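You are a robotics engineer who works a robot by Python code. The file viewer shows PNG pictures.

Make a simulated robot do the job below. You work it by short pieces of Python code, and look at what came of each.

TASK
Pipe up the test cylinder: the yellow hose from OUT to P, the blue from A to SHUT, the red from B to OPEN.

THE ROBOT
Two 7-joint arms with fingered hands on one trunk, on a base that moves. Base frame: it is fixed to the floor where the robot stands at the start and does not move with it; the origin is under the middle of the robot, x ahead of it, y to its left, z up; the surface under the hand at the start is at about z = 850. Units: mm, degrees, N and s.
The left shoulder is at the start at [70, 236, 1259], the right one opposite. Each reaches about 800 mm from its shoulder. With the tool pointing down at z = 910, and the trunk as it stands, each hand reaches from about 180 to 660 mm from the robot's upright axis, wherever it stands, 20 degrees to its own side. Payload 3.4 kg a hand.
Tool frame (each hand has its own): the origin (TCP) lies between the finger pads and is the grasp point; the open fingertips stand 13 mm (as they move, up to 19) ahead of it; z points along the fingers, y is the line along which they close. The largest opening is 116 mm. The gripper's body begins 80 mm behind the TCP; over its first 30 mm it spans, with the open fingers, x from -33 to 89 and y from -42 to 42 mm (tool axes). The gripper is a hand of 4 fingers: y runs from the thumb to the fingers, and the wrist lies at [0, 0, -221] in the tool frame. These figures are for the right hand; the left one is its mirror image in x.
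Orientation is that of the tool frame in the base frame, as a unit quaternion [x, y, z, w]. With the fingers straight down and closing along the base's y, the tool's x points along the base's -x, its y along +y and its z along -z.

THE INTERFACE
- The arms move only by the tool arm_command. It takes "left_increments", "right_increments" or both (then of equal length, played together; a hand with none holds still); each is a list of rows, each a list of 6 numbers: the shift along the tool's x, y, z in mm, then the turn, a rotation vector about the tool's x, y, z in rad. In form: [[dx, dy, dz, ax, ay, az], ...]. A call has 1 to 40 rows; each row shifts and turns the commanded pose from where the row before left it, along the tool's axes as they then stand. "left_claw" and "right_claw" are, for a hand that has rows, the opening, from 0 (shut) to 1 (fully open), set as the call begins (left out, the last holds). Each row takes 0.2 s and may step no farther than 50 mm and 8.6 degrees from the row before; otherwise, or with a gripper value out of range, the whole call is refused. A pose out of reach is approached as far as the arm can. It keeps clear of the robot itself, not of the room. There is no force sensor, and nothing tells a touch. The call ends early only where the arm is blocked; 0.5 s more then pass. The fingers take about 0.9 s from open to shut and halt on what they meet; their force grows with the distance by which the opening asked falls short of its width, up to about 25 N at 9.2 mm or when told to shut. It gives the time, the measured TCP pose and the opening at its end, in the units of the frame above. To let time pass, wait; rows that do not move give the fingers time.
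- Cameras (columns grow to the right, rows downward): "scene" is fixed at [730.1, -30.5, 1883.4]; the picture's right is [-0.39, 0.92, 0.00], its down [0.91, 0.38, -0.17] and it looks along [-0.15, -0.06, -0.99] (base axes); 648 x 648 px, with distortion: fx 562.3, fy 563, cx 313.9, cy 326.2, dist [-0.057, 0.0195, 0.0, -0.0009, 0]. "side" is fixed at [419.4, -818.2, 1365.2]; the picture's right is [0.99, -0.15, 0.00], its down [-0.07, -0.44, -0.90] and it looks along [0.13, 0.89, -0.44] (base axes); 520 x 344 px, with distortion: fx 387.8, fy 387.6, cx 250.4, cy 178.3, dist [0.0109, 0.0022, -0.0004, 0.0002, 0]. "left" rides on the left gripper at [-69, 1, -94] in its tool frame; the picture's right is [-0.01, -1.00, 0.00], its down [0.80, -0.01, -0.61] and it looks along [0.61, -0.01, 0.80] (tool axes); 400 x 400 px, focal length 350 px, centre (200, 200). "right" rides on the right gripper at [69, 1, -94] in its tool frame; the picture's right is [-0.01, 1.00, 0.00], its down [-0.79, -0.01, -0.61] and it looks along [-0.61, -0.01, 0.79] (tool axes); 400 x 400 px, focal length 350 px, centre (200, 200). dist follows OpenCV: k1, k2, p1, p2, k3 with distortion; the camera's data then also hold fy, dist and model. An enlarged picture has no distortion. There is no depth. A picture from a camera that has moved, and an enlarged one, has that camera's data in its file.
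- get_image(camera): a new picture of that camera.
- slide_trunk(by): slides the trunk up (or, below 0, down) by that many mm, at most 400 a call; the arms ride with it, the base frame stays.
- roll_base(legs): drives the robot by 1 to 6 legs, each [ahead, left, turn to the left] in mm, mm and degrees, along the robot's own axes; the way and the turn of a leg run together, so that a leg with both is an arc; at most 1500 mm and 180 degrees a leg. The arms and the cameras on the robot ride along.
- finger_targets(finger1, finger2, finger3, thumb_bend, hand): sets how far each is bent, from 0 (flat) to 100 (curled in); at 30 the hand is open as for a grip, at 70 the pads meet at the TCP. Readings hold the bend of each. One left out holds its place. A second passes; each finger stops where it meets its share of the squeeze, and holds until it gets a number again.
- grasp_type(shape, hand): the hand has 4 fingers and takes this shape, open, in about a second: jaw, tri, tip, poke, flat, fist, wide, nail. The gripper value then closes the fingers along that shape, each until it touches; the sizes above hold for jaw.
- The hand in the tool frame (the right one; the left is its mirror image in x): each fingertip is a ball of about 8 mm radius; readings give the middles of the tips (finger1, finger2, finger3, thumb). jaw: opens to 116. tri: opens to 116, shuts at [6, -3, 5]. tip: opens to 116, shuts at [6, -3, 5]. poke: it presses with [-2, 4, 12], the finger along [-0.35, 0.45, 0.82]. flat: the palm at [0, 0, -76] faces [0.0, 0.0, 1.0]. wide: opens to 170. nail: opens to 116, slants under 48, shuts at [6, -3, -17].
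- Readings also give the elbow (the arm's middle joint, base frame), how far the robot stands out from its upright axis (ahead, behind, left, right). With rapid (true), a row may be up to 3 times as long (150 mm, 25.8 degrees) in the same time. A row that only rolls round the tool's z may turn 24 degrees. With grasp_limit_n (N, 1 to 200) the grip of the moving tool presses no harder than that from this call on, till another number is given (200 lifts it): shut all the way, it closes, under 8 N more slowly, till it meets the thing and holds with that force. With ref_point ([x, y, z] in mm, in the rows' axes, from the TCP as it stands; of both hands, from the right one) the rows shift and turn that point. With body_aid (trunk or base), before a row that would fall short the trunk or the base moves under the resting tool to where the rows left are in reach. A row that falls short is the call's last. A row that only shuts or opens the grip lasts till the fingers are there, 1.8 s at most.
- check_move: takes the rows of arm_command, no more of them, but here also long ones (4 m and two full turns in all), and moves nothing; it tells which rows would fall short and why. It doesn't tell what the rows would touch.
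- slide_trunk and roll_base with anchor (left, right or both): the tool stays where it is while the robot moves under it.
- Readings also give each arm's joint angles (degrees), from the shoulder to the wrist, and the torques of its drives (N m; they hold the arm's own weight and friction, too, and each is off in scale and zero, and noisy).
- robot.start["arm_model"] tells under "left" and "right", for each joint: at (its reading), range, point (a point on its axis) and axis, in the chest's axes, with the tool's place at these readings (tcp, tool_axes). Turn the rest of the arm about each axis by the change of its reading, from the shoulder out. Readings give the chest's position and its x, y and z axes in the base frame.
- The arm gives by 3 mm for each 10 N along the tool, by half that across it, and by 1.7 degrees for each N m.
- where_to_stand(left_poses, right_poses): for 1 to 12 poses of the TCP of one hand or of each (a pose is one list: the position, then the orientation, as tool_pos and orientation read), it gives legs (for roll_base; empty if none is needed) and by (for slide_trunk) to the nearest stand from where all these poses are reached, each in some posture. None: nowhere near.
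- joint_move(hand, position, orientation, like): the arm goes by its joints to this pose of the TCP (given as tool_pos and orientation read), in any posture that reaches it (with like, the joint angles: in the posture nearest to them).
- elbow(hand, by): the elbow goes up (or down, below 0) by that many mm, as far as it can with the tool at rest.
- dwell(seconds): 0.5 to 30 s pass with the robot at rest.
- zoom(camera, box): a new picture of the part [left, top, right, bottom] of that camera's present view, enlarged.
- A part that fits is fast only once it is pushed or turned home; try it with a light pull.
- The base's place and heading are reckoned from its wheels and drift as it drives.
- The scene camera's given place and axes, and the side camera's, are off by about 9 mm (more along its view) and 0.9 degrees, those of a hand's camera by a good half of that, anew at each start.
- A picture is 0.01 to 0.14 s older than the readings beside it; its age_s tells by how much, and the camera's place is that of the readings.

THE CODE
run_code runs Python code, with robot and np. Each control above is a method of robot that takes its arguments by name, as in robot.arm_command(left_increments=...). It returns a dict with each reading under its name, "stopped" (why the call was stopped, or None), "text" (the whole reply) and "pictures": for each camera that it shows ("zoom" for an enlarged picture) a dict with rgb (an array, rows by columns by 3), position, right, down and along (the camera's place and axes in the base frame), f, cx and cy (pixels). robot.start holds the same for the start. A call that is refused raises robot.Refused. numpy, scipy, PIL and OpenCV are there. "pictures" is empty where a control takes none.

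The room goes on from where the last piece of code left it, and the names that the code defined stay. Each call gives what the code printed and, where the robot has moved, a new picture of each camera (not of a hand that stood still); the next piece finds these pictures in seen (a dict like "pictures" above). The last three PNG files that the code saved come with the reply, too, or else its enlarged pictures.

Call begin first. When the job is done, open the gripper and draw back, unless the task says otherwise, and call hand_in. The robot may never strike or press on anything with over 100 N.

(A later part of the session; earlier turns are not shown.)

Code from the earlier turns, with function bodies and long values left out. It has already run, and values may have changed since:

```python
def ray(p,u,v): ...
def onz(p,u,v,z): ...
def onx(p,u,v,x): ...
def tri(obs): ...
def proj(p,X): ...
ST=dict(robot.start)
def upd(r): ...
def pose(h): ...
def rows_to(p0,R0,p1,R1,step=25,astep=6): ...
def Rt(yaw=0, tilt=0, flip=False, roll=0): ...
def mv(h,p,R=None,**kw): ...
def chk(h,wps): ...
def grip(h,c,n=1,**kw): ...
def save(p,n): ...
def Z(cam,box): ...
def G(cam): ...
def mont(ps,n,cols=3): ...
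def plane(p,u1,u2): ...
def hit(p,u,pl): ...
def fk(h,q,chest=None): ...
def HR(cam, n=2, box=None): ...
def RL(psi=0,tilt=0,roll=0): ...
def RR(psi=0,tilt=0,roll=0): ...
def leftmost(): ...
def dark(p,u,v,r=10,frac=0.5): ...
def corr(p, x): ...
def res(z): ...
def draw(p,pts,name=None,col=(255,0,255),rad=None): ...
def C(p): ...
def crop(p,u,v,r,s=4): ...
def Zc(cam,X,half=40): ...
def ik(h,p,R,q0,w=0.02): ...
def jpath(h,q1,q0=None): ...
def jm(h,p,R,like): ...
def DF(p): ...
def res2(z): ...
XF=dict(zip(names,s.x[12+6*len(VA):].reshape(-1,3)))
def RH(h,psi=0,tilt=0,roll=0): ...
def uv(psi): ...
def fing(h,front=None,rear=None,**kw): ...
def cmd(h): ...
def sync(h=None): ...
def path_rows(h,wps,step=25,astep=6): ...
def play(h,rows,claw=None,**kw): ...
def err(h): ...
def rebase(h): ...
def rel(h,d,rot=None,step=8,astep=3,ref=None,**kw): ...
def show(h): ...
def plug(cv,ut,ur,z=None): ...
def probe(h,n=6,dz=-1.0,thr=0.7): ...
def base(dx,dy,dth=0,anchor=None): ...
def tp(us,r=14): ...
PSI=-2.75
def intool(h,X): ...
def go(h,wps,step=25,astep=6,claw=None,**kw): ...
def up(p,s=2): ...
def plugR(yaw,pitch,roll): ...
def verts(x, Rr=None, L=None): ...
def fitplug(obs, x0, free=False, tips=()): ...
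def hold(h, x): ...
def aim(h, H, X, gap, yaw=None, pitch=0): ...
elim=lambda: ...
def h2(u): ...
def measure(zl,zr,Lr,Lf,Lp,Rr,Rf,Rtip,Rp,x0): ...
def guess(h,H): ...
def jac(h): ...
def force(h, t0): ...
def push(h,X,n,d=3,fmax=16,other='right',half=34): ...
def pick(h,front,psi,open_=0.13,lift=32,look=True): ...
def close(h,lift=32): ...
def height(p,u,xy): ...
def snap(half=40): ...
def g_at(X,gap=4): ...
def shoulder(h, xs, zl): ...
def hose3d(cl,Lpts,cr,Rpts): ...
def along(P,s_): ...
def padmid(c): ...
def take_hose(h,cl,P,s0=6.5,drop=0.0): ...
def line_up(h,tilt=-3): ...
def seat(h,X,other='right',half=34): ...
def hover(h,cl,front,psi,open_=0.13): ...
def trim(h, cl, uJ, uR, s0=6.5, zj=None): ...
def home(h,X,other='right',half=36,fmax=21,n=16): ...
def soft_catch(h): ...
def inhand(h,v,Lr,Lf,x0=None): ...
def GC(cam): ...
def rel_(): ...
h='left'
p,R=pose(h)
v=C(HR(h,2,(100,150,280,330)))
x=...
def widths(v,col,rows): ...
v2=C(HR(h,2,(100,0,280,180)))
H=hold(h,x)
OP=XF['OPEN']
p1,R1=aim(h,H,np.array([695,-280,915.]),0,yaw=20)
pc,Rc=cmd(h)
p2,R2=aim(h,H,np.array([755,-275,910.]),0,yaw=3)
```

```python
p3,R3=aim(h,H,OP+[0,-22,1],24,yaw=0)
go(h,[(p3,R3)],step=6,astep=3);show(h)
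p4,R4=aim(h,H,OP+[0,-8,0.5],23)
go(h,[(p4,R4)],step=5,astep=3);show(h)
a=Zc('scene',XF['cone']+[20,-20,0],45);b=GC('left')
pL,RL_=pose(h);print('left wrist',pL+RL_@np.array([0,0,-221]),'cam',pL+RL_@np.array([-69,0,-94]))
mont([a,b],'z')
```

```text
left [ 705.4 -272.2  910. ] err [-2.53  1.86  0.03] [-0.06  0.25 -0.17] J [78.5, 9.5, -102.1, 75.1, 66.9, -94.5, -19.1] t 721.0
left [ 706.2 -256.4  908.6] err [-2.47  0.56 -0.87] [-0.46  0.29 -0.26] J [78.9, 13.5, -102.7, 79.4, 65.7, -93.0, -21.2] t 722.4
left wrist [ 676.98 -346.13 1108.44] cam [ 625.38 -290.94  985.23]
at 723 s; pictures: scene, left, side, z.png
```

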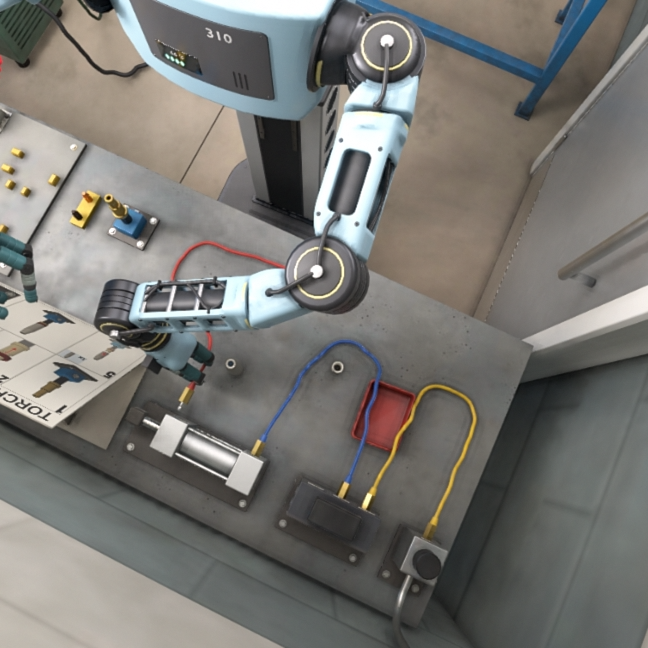

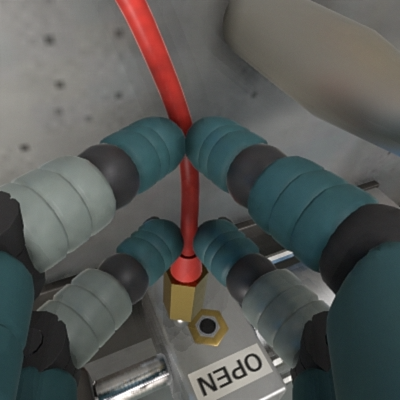

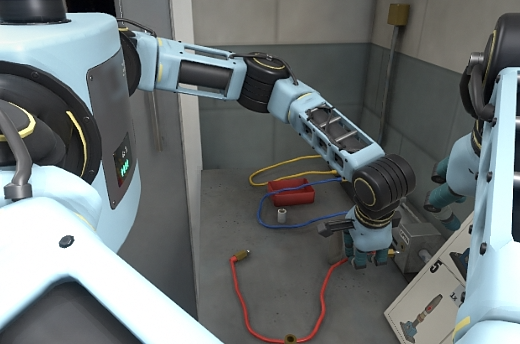

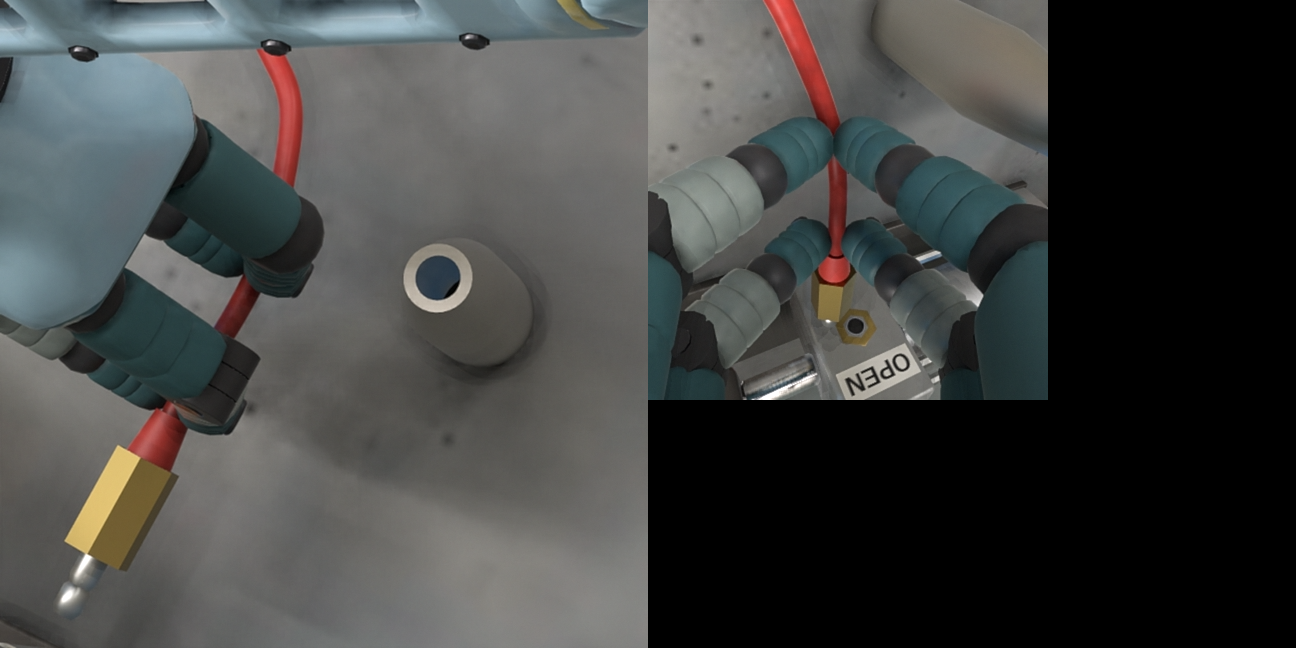

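```python
go('right',[((730,-505,1085),RR(80,25))],step=12,astep=5,claw=0.5);show('right');rel_()
p4,R4=aim(h,H,OP,21)
go(h,[(p4,R4)],step=4,astep=3);show(h)
zl=Zc('left',OP-uv(PSI)*26,52);zr=Zc('right',OP-uv(PSI)*24,32)
mont([up(zl),up(zr)],'z')
```

```text
right [ 731.1 -506.6 1086.3] err [ 1.1 -1.6  1.3] [ 0.24 -0.15  0.08] J [70.1, 45.6, -58.5, 94.0, -88.3, 86.8, 54.1] t 728.0
right elbow [ 475.  -776.8 1201.1] 178 [70.1, 45.6, -58.5, 94.0, -88.3, 86.8, 54.1]
left [ 709.3 -247.4  909.2] err [-1.37  1.65  0.23] [-0.32  0.28 -0.25] J [79.0, 14.8, -102.7, 80.2, 65.5, -92.7, -21.7] t 729.0
at 729 s; pictures: scene, right, left, side, z.png
```

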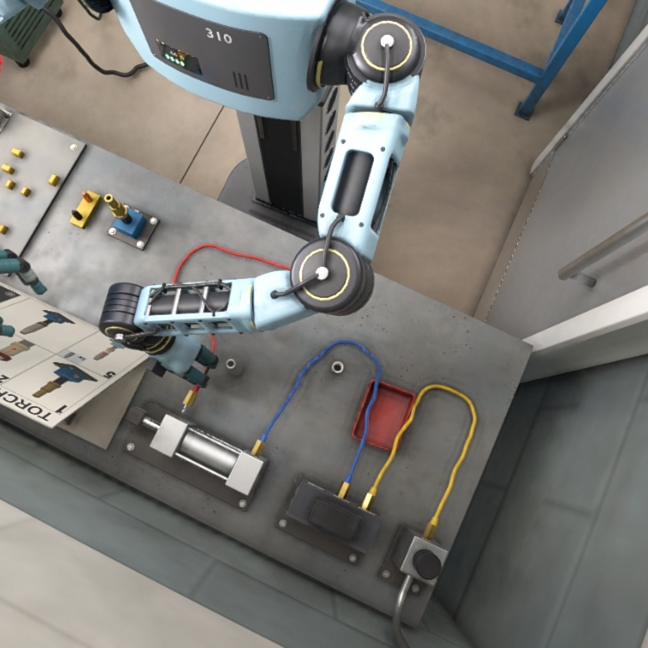

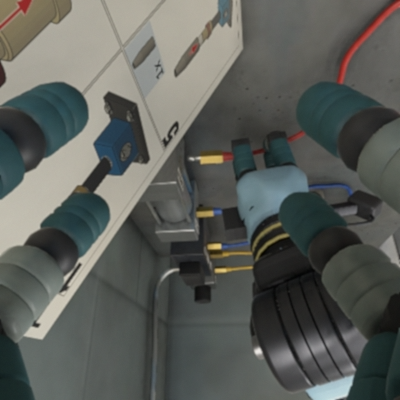

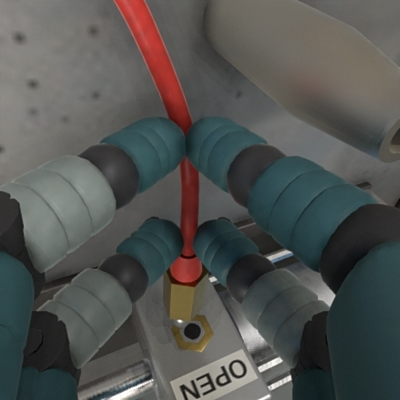

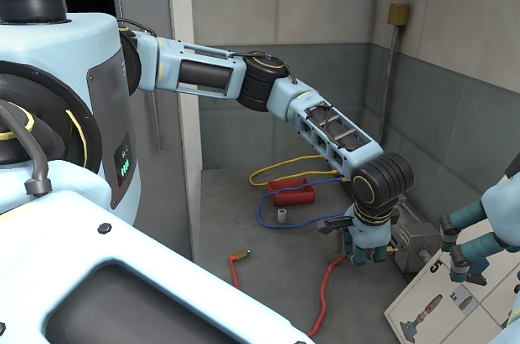

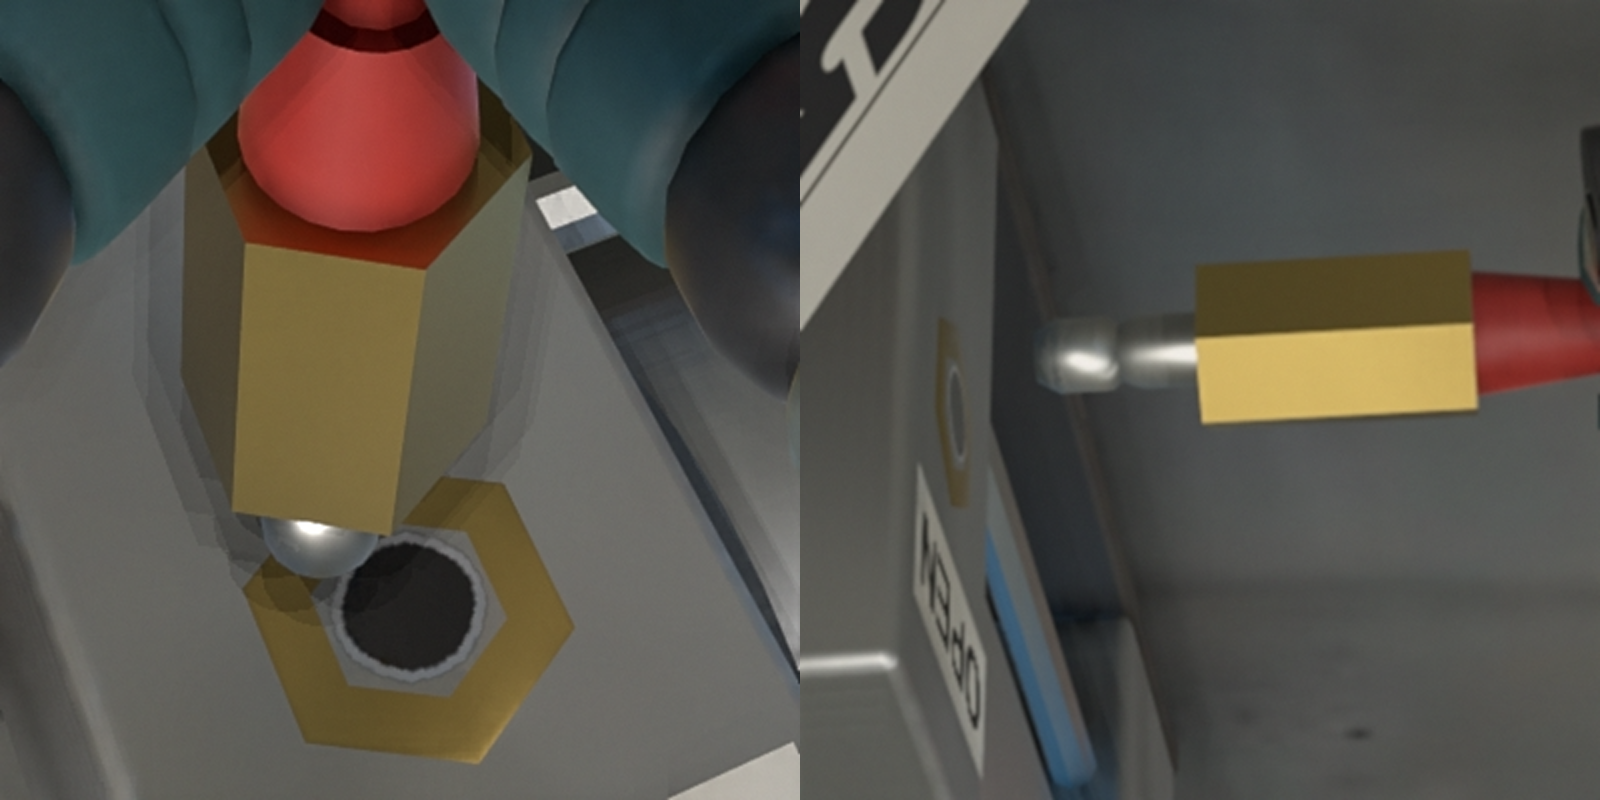

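```python
xs,Xp=measure(zl,zr,[(246,242),(426,269),(531,155)],[(182,381),(233,511),(391,537),(489,424)],(409,607),
 [(1467,251),(1473,323),(1477,408)],[(1197,266),(1196,338),(1202,424)],(1035,356),(956,413),guess(h,H))
```

```text
rms 1.2 plug [ 773.53 -248.08  901.75   -4.57    0.24  -29.09] port [ 798.17 -244.52  904.26] off [-0.72 -1.05 -1.24]
tip - port (along, left, up) [-8.21 -5.25 -2.44] face - port [-24.45  -4.73  -2.51]
at 729 s; pictures: none, as the robot has not moved
```

```python
H=hold(h,xs);print(H)
p4,R4=aim(h,H,Xp,19)
go(h,[(p4,R4)],step=3,astep=2);show(h)
zl=Zc('left',OP-uv(PSI)*22,52);zr=Zc('right',OP-uv(PSI)*24,32)
save(Zc('scene',XF['cone']+[20,-20,0],45),'a')
mont([up(zl),up(zr)],'z')
```

```text
(array([61.32,  2.62, 15.39]), array([0.99, 0.08, 0.1 ]))
left [ 716.2 -246.4  911.8] err [-0.23  0.19  0.06] [-0.1   0.05 -0.52] J [79.1, 14.3, -102.1, 77.9, 66.1, -93.2, -22.1] t 733.6
at 734 s; pictures: scene, left, side, a.png, z.png
```

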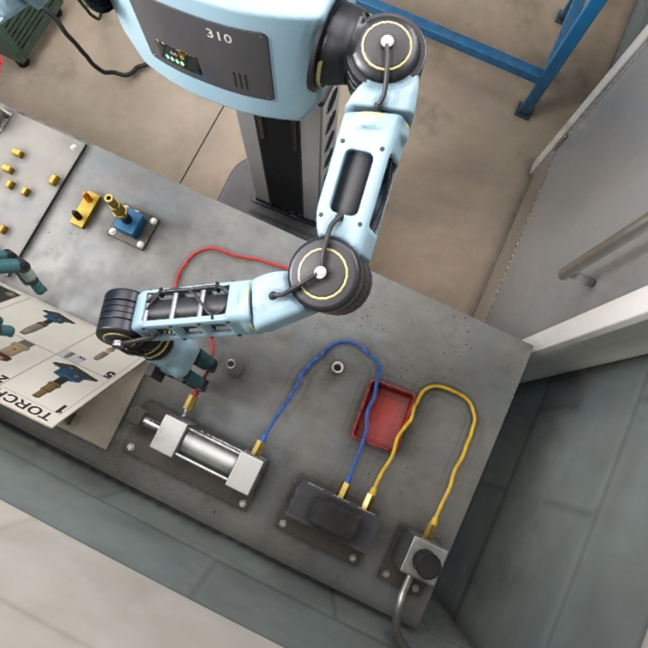

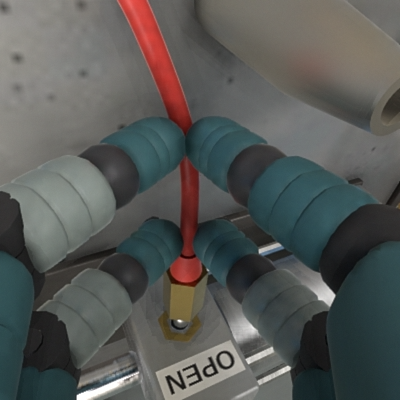

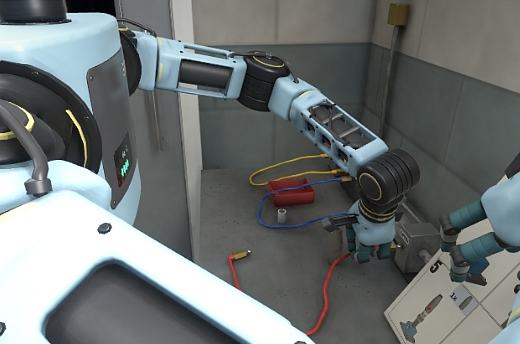

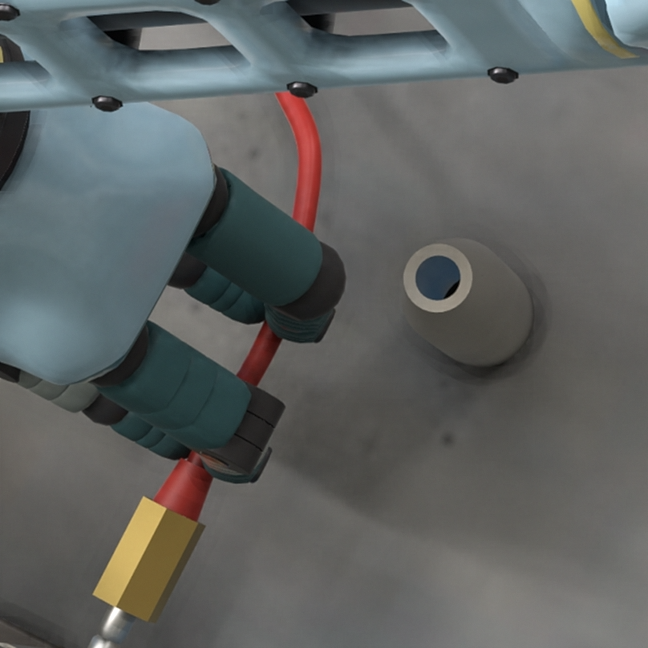

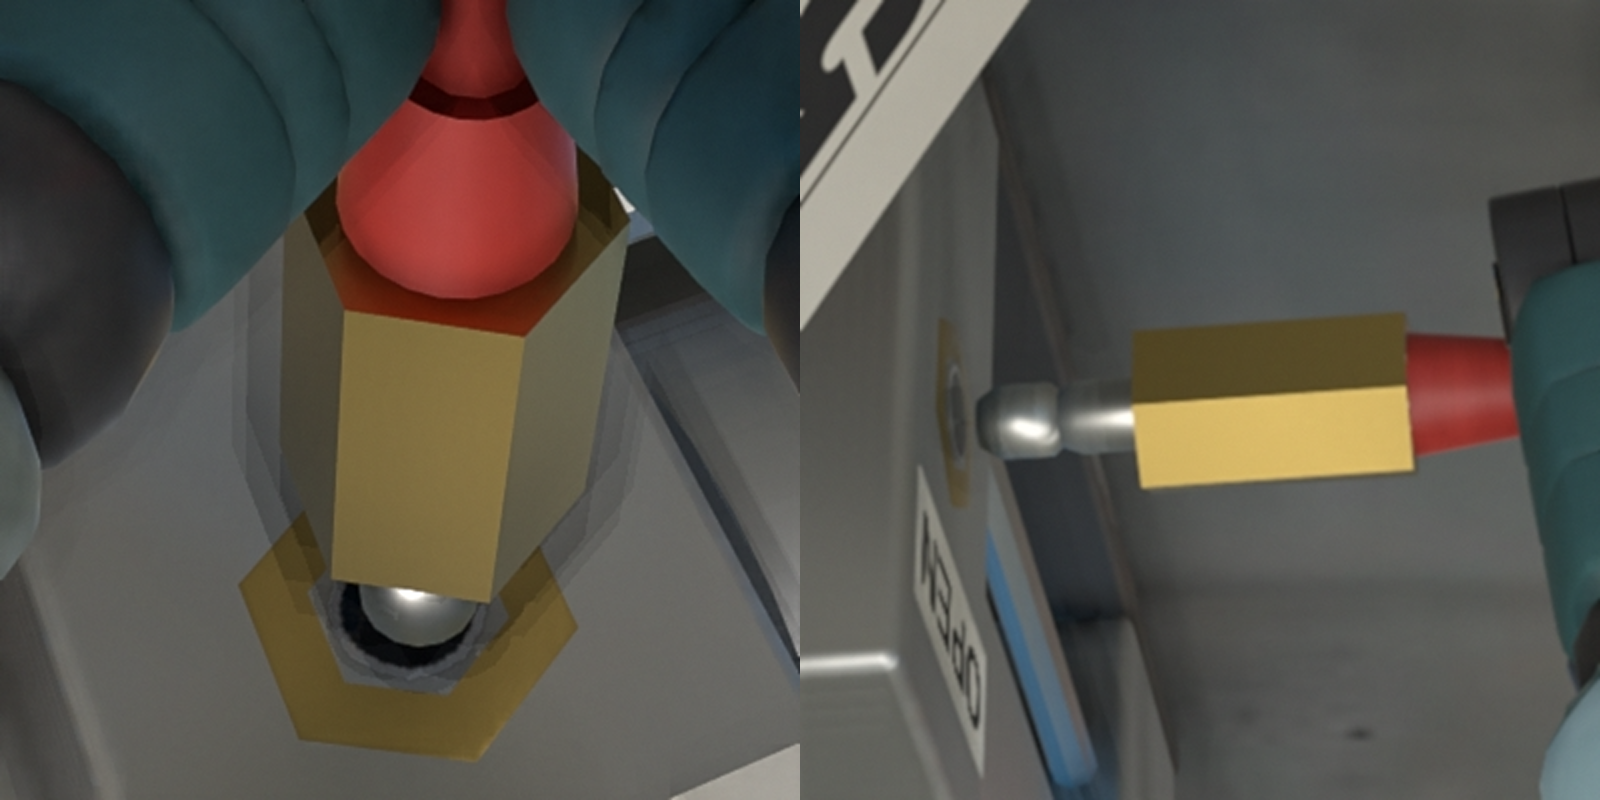

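```python
xs,Xp=measure(zl,zr,[(345,310),(525,337),(629,219)],[(280,451),(332,579),(490,603),(586,490)],(408,606),
 [(1404,313),(1409,385),(1413,469)],[(1134,331),(1133,404),(1141,488)],(976,422),(956,413),guess(h,H))
H=hold(h,xs);p4,R4=aim(h,H,Xp,17.2);print(p4-cmd(h)[0])
go(h,[(p4,R4)],step=3,astep=2);t0=np.array(ST['left_joint torques'])
home(h,OP,fmax=17)
```

```text
rms 0.68 plug [ 779.52 -244.4   906.7    -2.86   -0.05  -28.93] port [ 797.82 -245.34  905.31] off [-0.39 -0.37 -2.  ]
tip - port (along, left, up) [-2.08  0.03  1.38] face - port [-18.32   0.06   1.39]
[ 1.12 -0.24 -1.44]
click?
[[-0.1, -0.2, 0.7], [0.8, -0.2, 1.0], [4.0, -0.2, 0.6], [3.7, 0.0, 0.6], [6.5, -0.4, 0.8], [11.3, -0.5, -0.0], [13.6, -0.9, 2.1], [16.4, -0.9, 0.3], [13.0, 0.0, 1.0]]
at 744 s; pictures: scene, left, side, z.png
```

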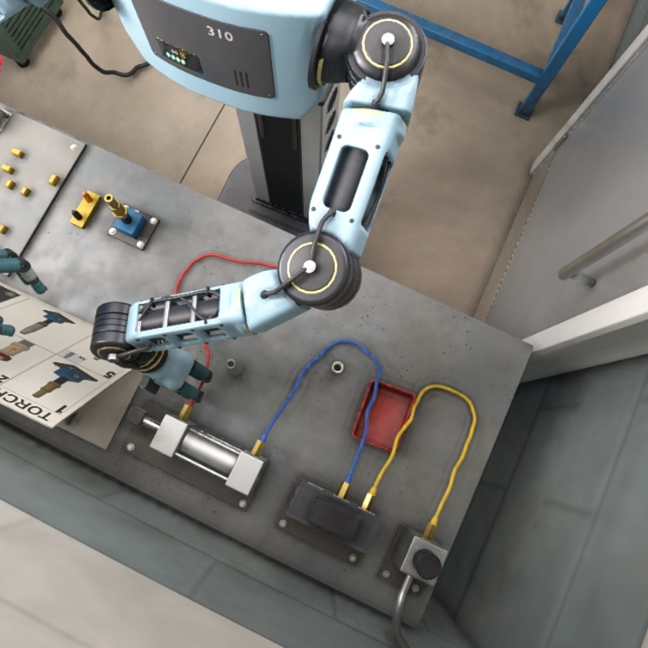

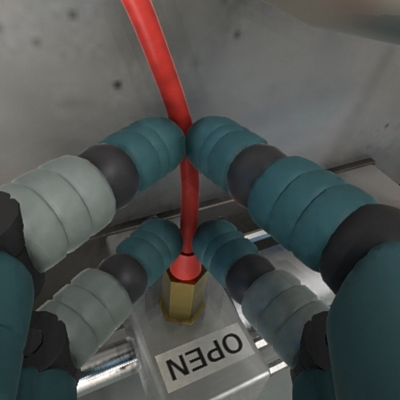

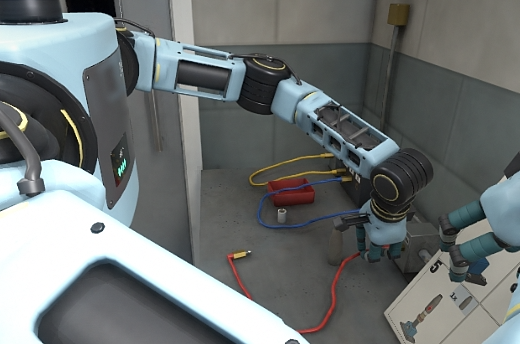

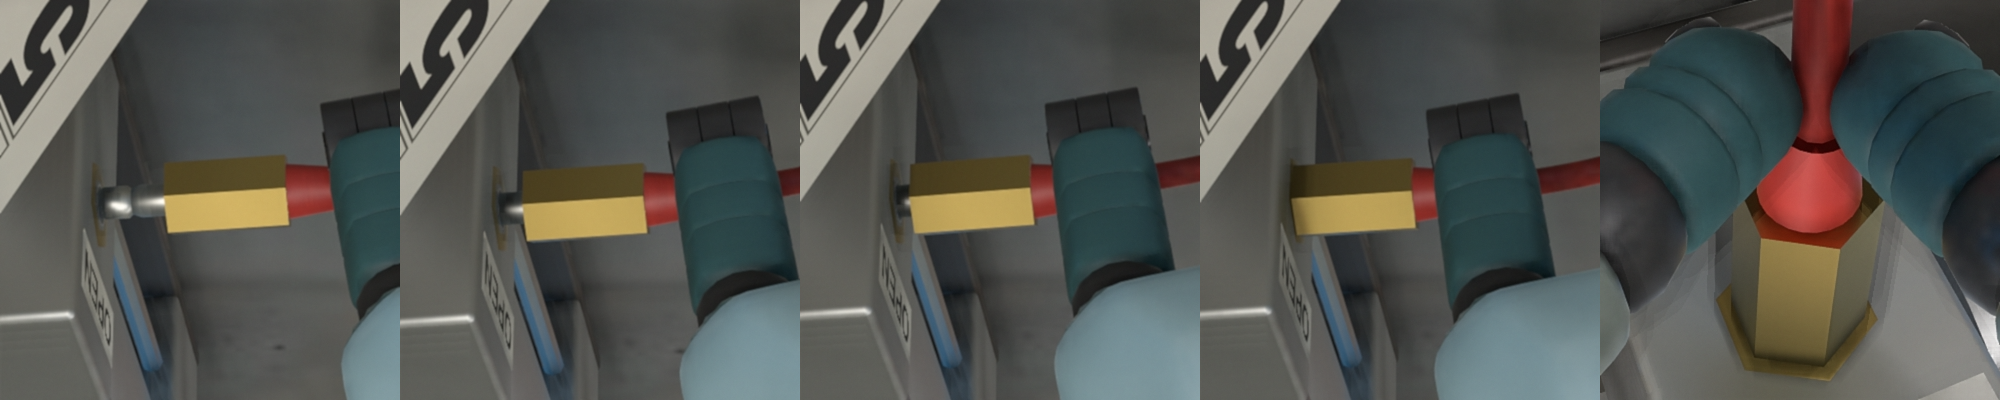

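```python
ims=[];F=force(h,t0)
for i in range(14):
    rel(h,-uv(PSI)*(2.5 if F[0]>5 else 1.2));F=force(h,t0)
    if F[0]<-3.2:break
print('pull',F);ims.append(Zc('right',OP-uv(PSI)*22,34))
rel(h,uv(PSI)*(-F[0]*0.45+0.5));print('rest',force(h,t0))
grip(h,0.13,2,grasp_limit_n=200)
rel(h,-cmd(h)[1][:,2]*30,step=8);rel(h,[0,0,55],step=12)
ims.append(Zc('right',OP-uv(PSI)*22,34));ims.append(Zc(h,OP-uv(PSI)*22,60))
mont(ims,'z',4);show(h)
```

```text
pull [-7.64  1.76  0.88]
rest [-2.23 -0.59  0.01]
left [ 729.9 -258.4  992. ] err [-2.24  1.85 -0.32] [-0.2   0.01 -0.78] J [86.4, 13.4, -97.1, 78.2, 71.2, -100.7, -25.1] t 751.6
at 752 s; pictures: scene, left, side, z.png
```

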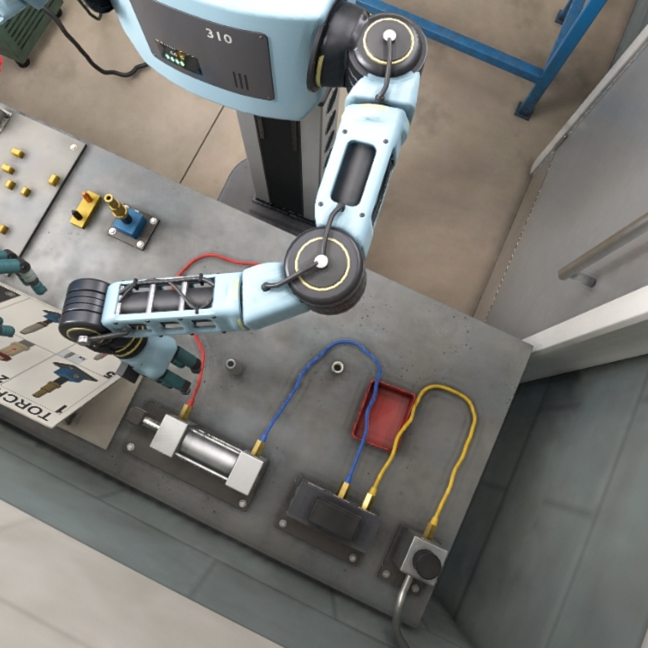

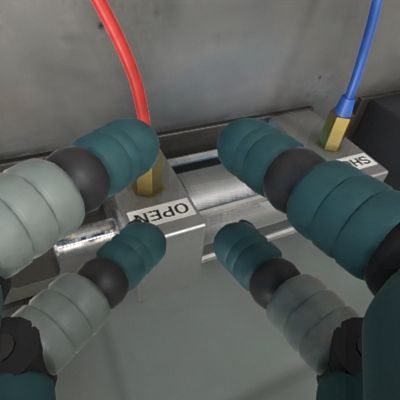

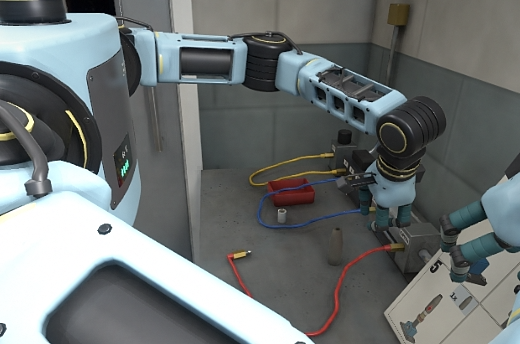

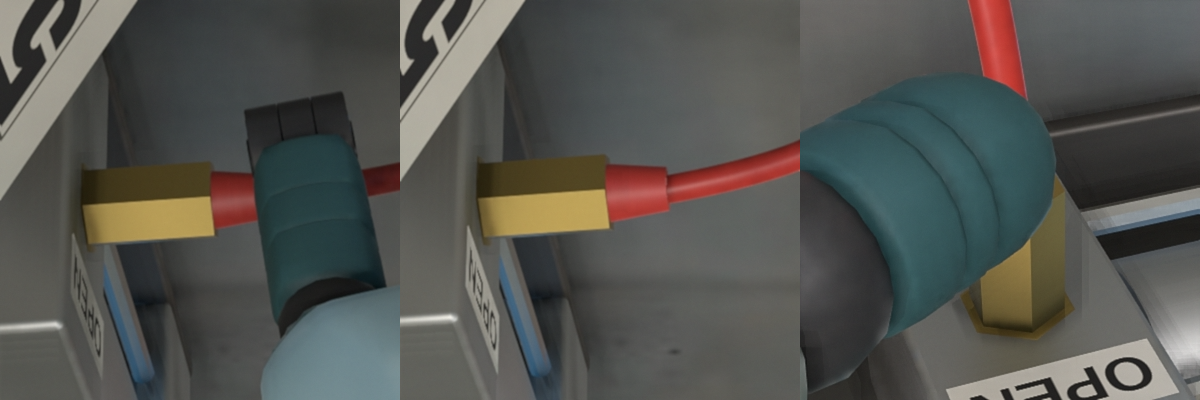

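```python
go(h,[((660,-225,1015),RL(10,0)),((540,-215,1000),RL(50,0)),((480,-225,945),RL(85,0))],step=22,astep=6,claw=0.3);show(h);print(ST['left_elbow'])
cl=C(HR('left',2));save(cl,'z')
```

```text
left [ 477.  -221.8  944.7] err [-3.   3.2 -0.3] [-0.    0.   -0.51] J [66.9, 54.0, -91.9, 142.4, 65.2, -88.3, 83.5] t 757.3
[442.0, 82.4, 1188.3]
at 757 s; pictures: scene, left, side, z.png
```

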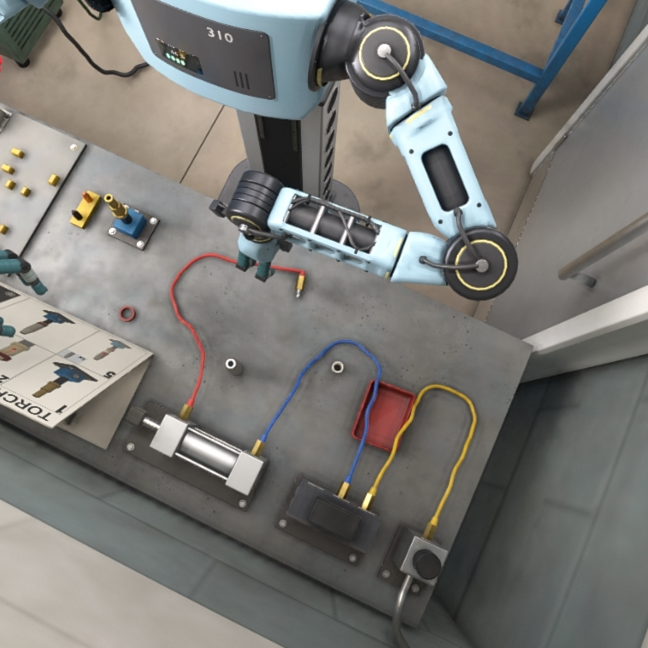

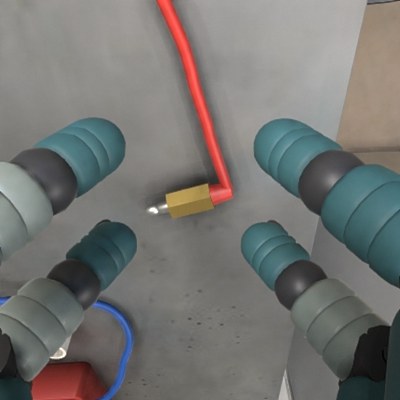

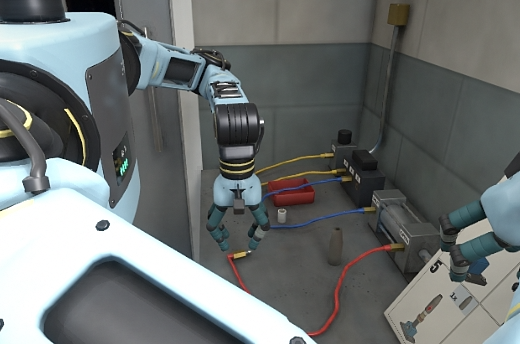

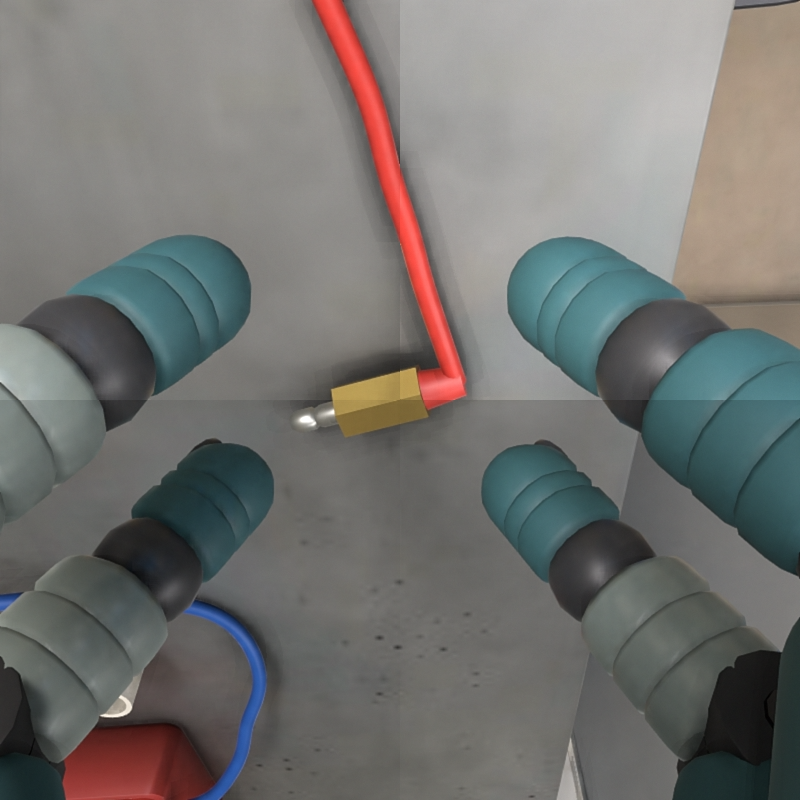

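```python
Jp=onz(cl,459,384,856.5);Rp=onz(cl,424,290,854.5);d=Jp-Rp;ps=np.degrees(np.arctan2(d[1],d[0]));print(Jp,Rp,np.linalg.norm(d),ps)
r_=Jp-uv(ps)*17.5
v=hover(h,cl,r_+uv(ps)*38,ps,open_=0.13);print(ST['left_elbow'])
```

```text
[ 461.21 -160.39  856.5 ] [ 469.57 -191.66  854.5 ] 32.42633230227516 104.96752139712525
off [-2.46  4.77  0.97]
['left hand out of reach, approached as far as the arm can: row 3 (row 3: joint 4 at its end (1 is at the shoulder); short by 14.0 mm and 4.0 degrees)']
Traceback (most recent call last):
  File "code147", line 4, in <module>
    v=hover(h,cl,r_+uv(ps)*38,ps,open_=0.13);print(ST['left_elbow'])
  File "code88", line 10, in hover
    go(h,[([tcp[0],tcp[1],max(cmd(h)[0][2]-20,890)],R),([tcp[0],tcp[1],885],None)],step=15)
    ~~^^^^^^^^^^^^^^^^^^^^^^^^^^^^^^^^^^^^^^^^^^^^^^^^^^^^^^^^^^^^^^^^^^^^^^^^^^^^^^^^^^^^^
  File "code50", line 10, in go
    r=play(h,rows[:n],claw,**kw);rows=rows[n:]
  File "code27", line 23, in play
    if 'short by' in r['text']: sync(h);print([l for l in r['text'].split('\n') if 'short' in l]);raise RuntimeError('short')
                                                                                                  ^^^^^^^^^^^^^^^^^^^^^^^^^^^
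RuntimeError: short
at 760 s; pictures: scene, left, side
```

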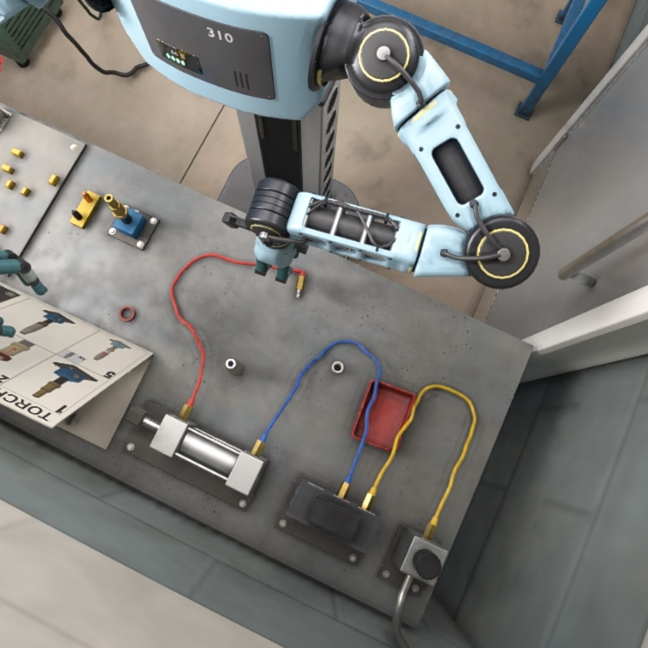

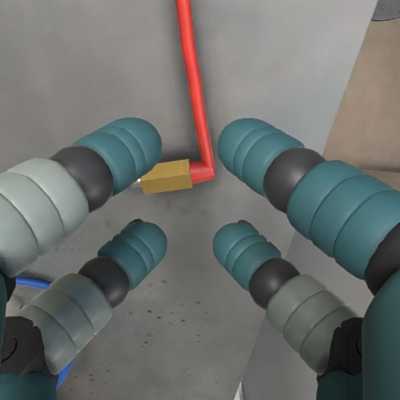

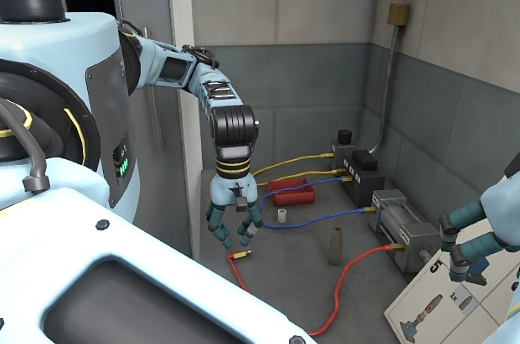

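```python
show(h);print(ST['left_elbow'])
R=RL(ps);off=np.array([-2.0,3.0,0]);tcp=r_+uv(ps)*38-off-uv(ps)*19;print(tcp)
pc,Rc=cmd(h)
go(h,[([pc[0]+3,pc[1],892],R),([tcp[0],tcp[1],885],None)],step=10);show(h)
mv(h,[tcp[0],tcp[1],876],None,step=7);show(h);print(ST['left_elbow'])
v=C(HR(h,2,(90,80,290,280)));save(v,'z')
```

```text
left [ 473.3 -198.5  936.6] err [0. 0. 0.] [0. 0. 0.] J [64.5, 60.6, -92.3, 144.0, 62.9, -85.8, 87.2] t 759.7
[420.0, 104.3, 1191.5]
[ 462.83 -161.94  856.5 ]
left [ 461.8 -160.5  883.3] err [-1.03  1.44 -1.7 ] [ 0.14  0.18 -0.27] J [58.8, 68.4, -98.3, 142.0, 52.8, -77.5, 93.5] t 762.6
left [ 463.2 -161.   874.2] err [ 0.37  0.94 -1.8 ] [ 0.05  0.25 -0.27] J [57.9, 67.9, -98.9, 140.9, 51.5, -76.6, 93.5] t 763.3
[381.7, 119.1, 1183.8]
at 763 s; pictures: scene, left, side, z.png
```

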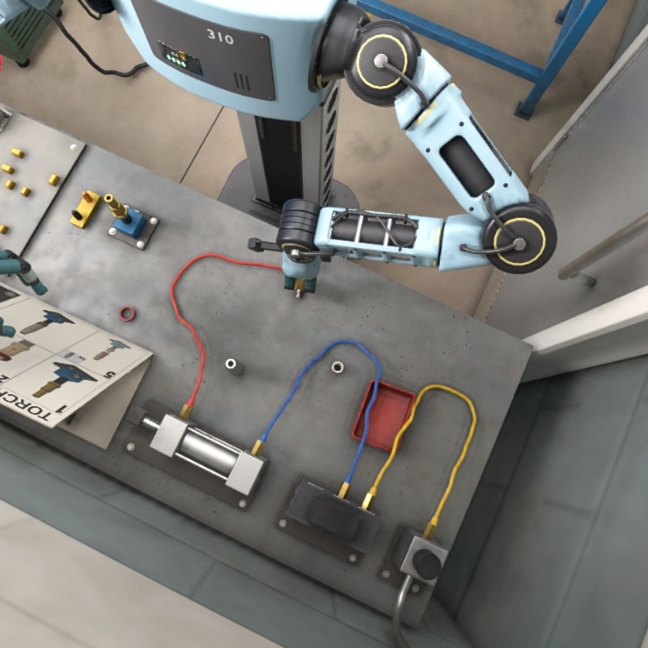

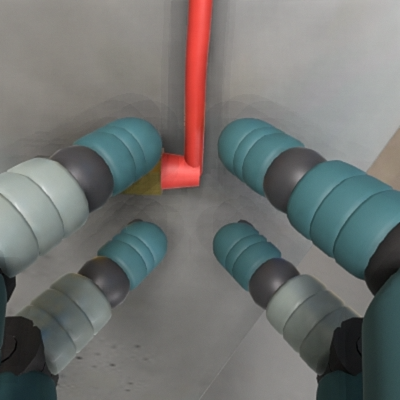

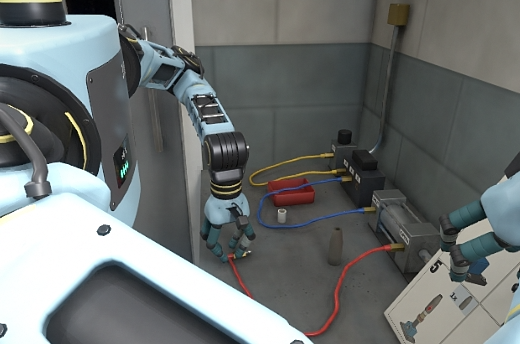

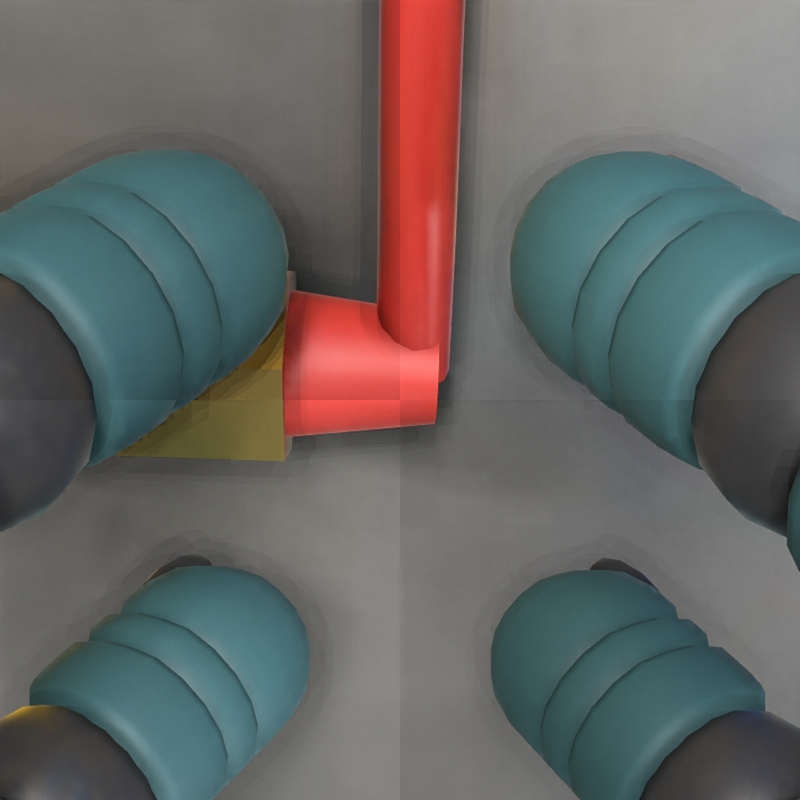

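```python
trim(h,v,(414,367),(421,60),s0=-20.5)
rel(h,[0,0,-(pose(h)[0][2]-868)],step=3);show(h)
v0=HR(h,1,(100,90,300,290))
probe(h,8)
r=grip(h,0,1,grasp_limit_n=6);print(r[h+'_fingertips'])
v1=HR(h,1,(100,90,300,290))
mont([v0,v1],'z')
```

```text
shift [-0.33 -1.45  0.  ] turn -1.5
left [ 461.6 -162.7  869.5] err [-0.41  0.81 -0.  ] [0.14 0.18 0.18] J [57.2, 67.2, -99.4, 140.1, 50.5, -76.1, 92.8] t 764.7
868.5 [ 462.7 -160.6  866.7] [ 0.69  2.91 -1.8 ] 5.35
867.5 [ 462.5 -160.9  866.6] [ 0.49  2.61 -0.9 ] 5.45
866.5 [ 461.6 -162.9  865.1] [-0.41  0.61 -1.4 ] 5.51
865.5 [ 461.5 -162.9  865. ] [-0.51  0.61 -0.5 ] 5.37
864.5 [ 462.1 -162.2  864.5] [ 0.09  1.31 -0.  ] 4.86
863.5 [ 461.9 -162.4  864.2] [-0.11  1.11  0.7 ] 5.12
862.5 [ 461.9 -162.4  864.2] [-0.11  1.11  1.7 ] 4.81
861.5 [ 461.9 -162.5  864.1] [-0.11  1.01  2.6 ] 3.53
[[-19.0, 11.0, 4.9], [19.7, 8.2, 4.2], [19.3, -7.7, 4.3], [-18.6, -9.4, 5.5]]
at 769 s; pictures: scene, left, side, z.png
```

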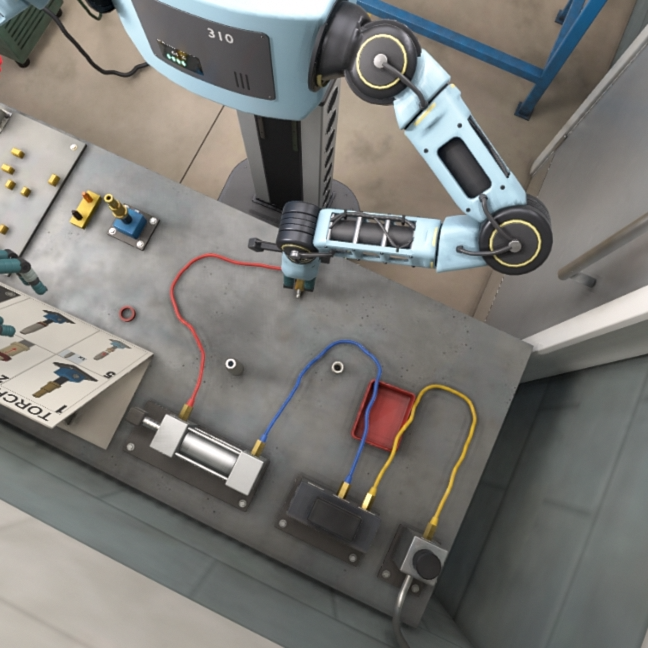

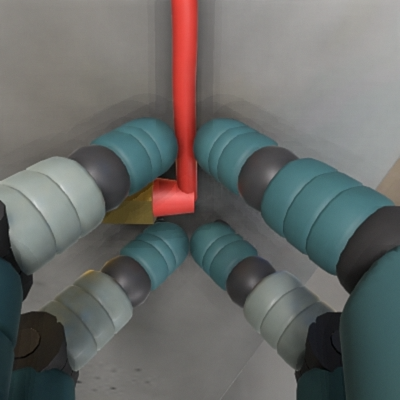

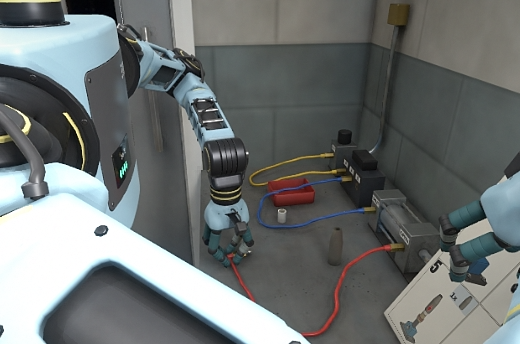

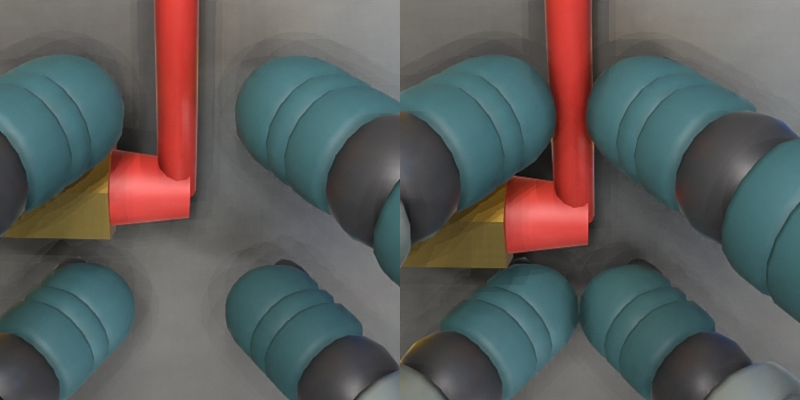

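```python
rel(h,[0,0,6],step=2);print(ST['left_fingertips'])
fing(h,front=57)
pc,Rc=cmd(h);hd=Rc[:,0].copy();hd[2]=0;hd/=np.linalg.norm(hd)
rel(h,-hd*22+[8,0,32],step=6);show(h);a=GC('left')
rel(h,-hd*55+[6,0,0],step=7);show(h);b=GC('left');print(ST['left_fingertips'])
mont([a,b,Zc('side',pose(h)[0],50)],'z')
```

```text
[[-19.0, 11.0, 4.9], [19.6, 6.4, 5.2], [19.1, -5.4, 5.9], [-19.6, -8.1, 4.3]]
tips [[-19.0, 11.0, 4.9], [18.8, 12.1, 5.8], [19.2, -12.2, 4.9], [-19.6, -8.1, 4.3]] [68.0, 67.0, 67.0, 70.0]
left [ 475.5 -183.1  898.2] err [ 0.36  1.81 -1.3 ] [ 0.05  0.25 -0.39] J [61.2, 62.5, -96.4, 140.6, 56.6, -81.0, 94.9] t 774.0
left [ 493.9 -239.4  898.1] err [-0.05 -1.   -1.4 ] [ 0.05  0.25 -0.39] J [61.2, 48.1, -93.9, 133.3, 58.6, -85.4, 100.5] t 776.7
[[-19.0, 11.0, 4.9], [18.7, 28.2, 4.7], [18.9, -28.1, 4.7], [-19.6, -8.1, 4.3]]
at 777 s; pictures: scene, left, side, z.png
```

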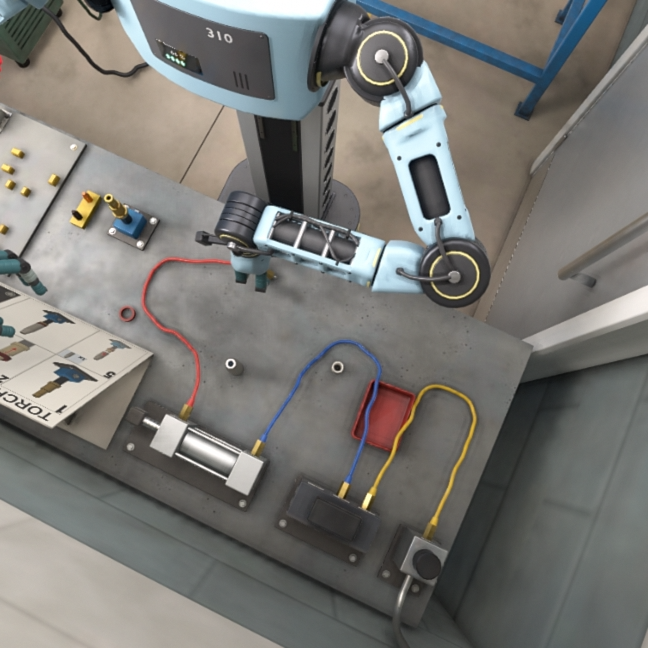

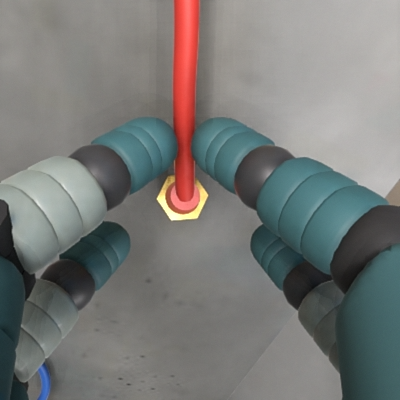

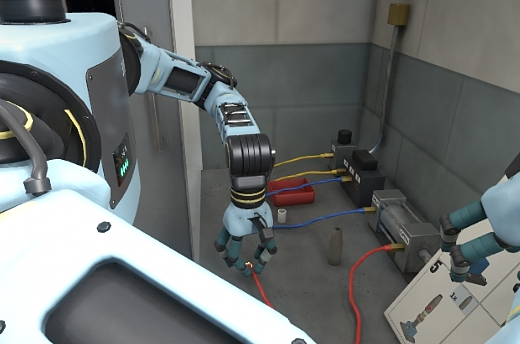

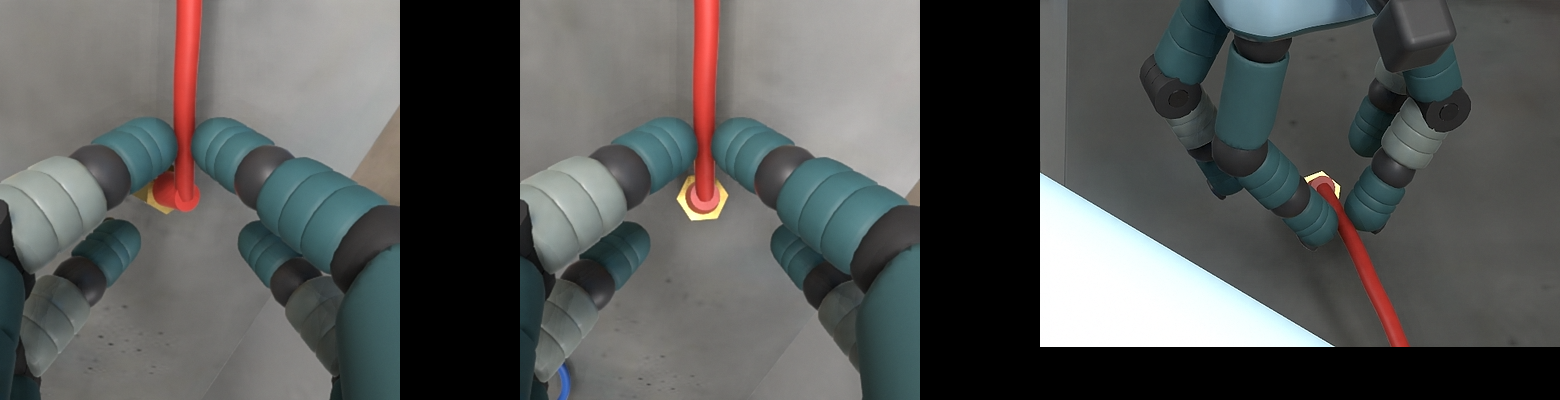

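```python
pc,Rc=cmd(h);fp=pc+Rc@np.array([19,0,5]);lat=np.cross([0,0,1],hd)
rel(h,[0,0,-12],rot=lat*22,ref=fp,astep=3);show(h)
pm_,Rm=pose(h);zf=(pm_+Rm@np.array([19,0,5.2]))[2];print(zf)
rel(h,-hd*22+[0,0,-(zf-865.5)],step=4);show(h)
pm_,Rm=pose(h);print('front pads z',(pm_+Rm@np.array([19,0,5.2]))[2],ST['left_fingertips'])
v=C(HR(h,2,(100,130,280,310)));save(v,'z')
```

```text
left [ 493.  -234.9  893.8] err [-0.19  0.33 -0.45] [ 0.12 -0.28 -0.09] J [53.5, 69.0, -93.1, 139.4, 52.8, -55.0, 88.4] t 778.8
881.8745963653381
left [ 497.3 -255.6  876.8] err [-1.01  1.02 -1.08] [ 0.1  -0.12 -0.12] J [53.8, 62.5, -95.5, 135.5, 49.4, -55.2, 92.4] t 781.0
front pads z 864.8795499864996 [[-19.0, 11.0, 4.9], [18.7, 28.2, 4.7], [18.9, -28.1, 4.7], [-19.6, -8.1, 4.3]]
at 781 s; pictures: scene, left, side, z.png
```

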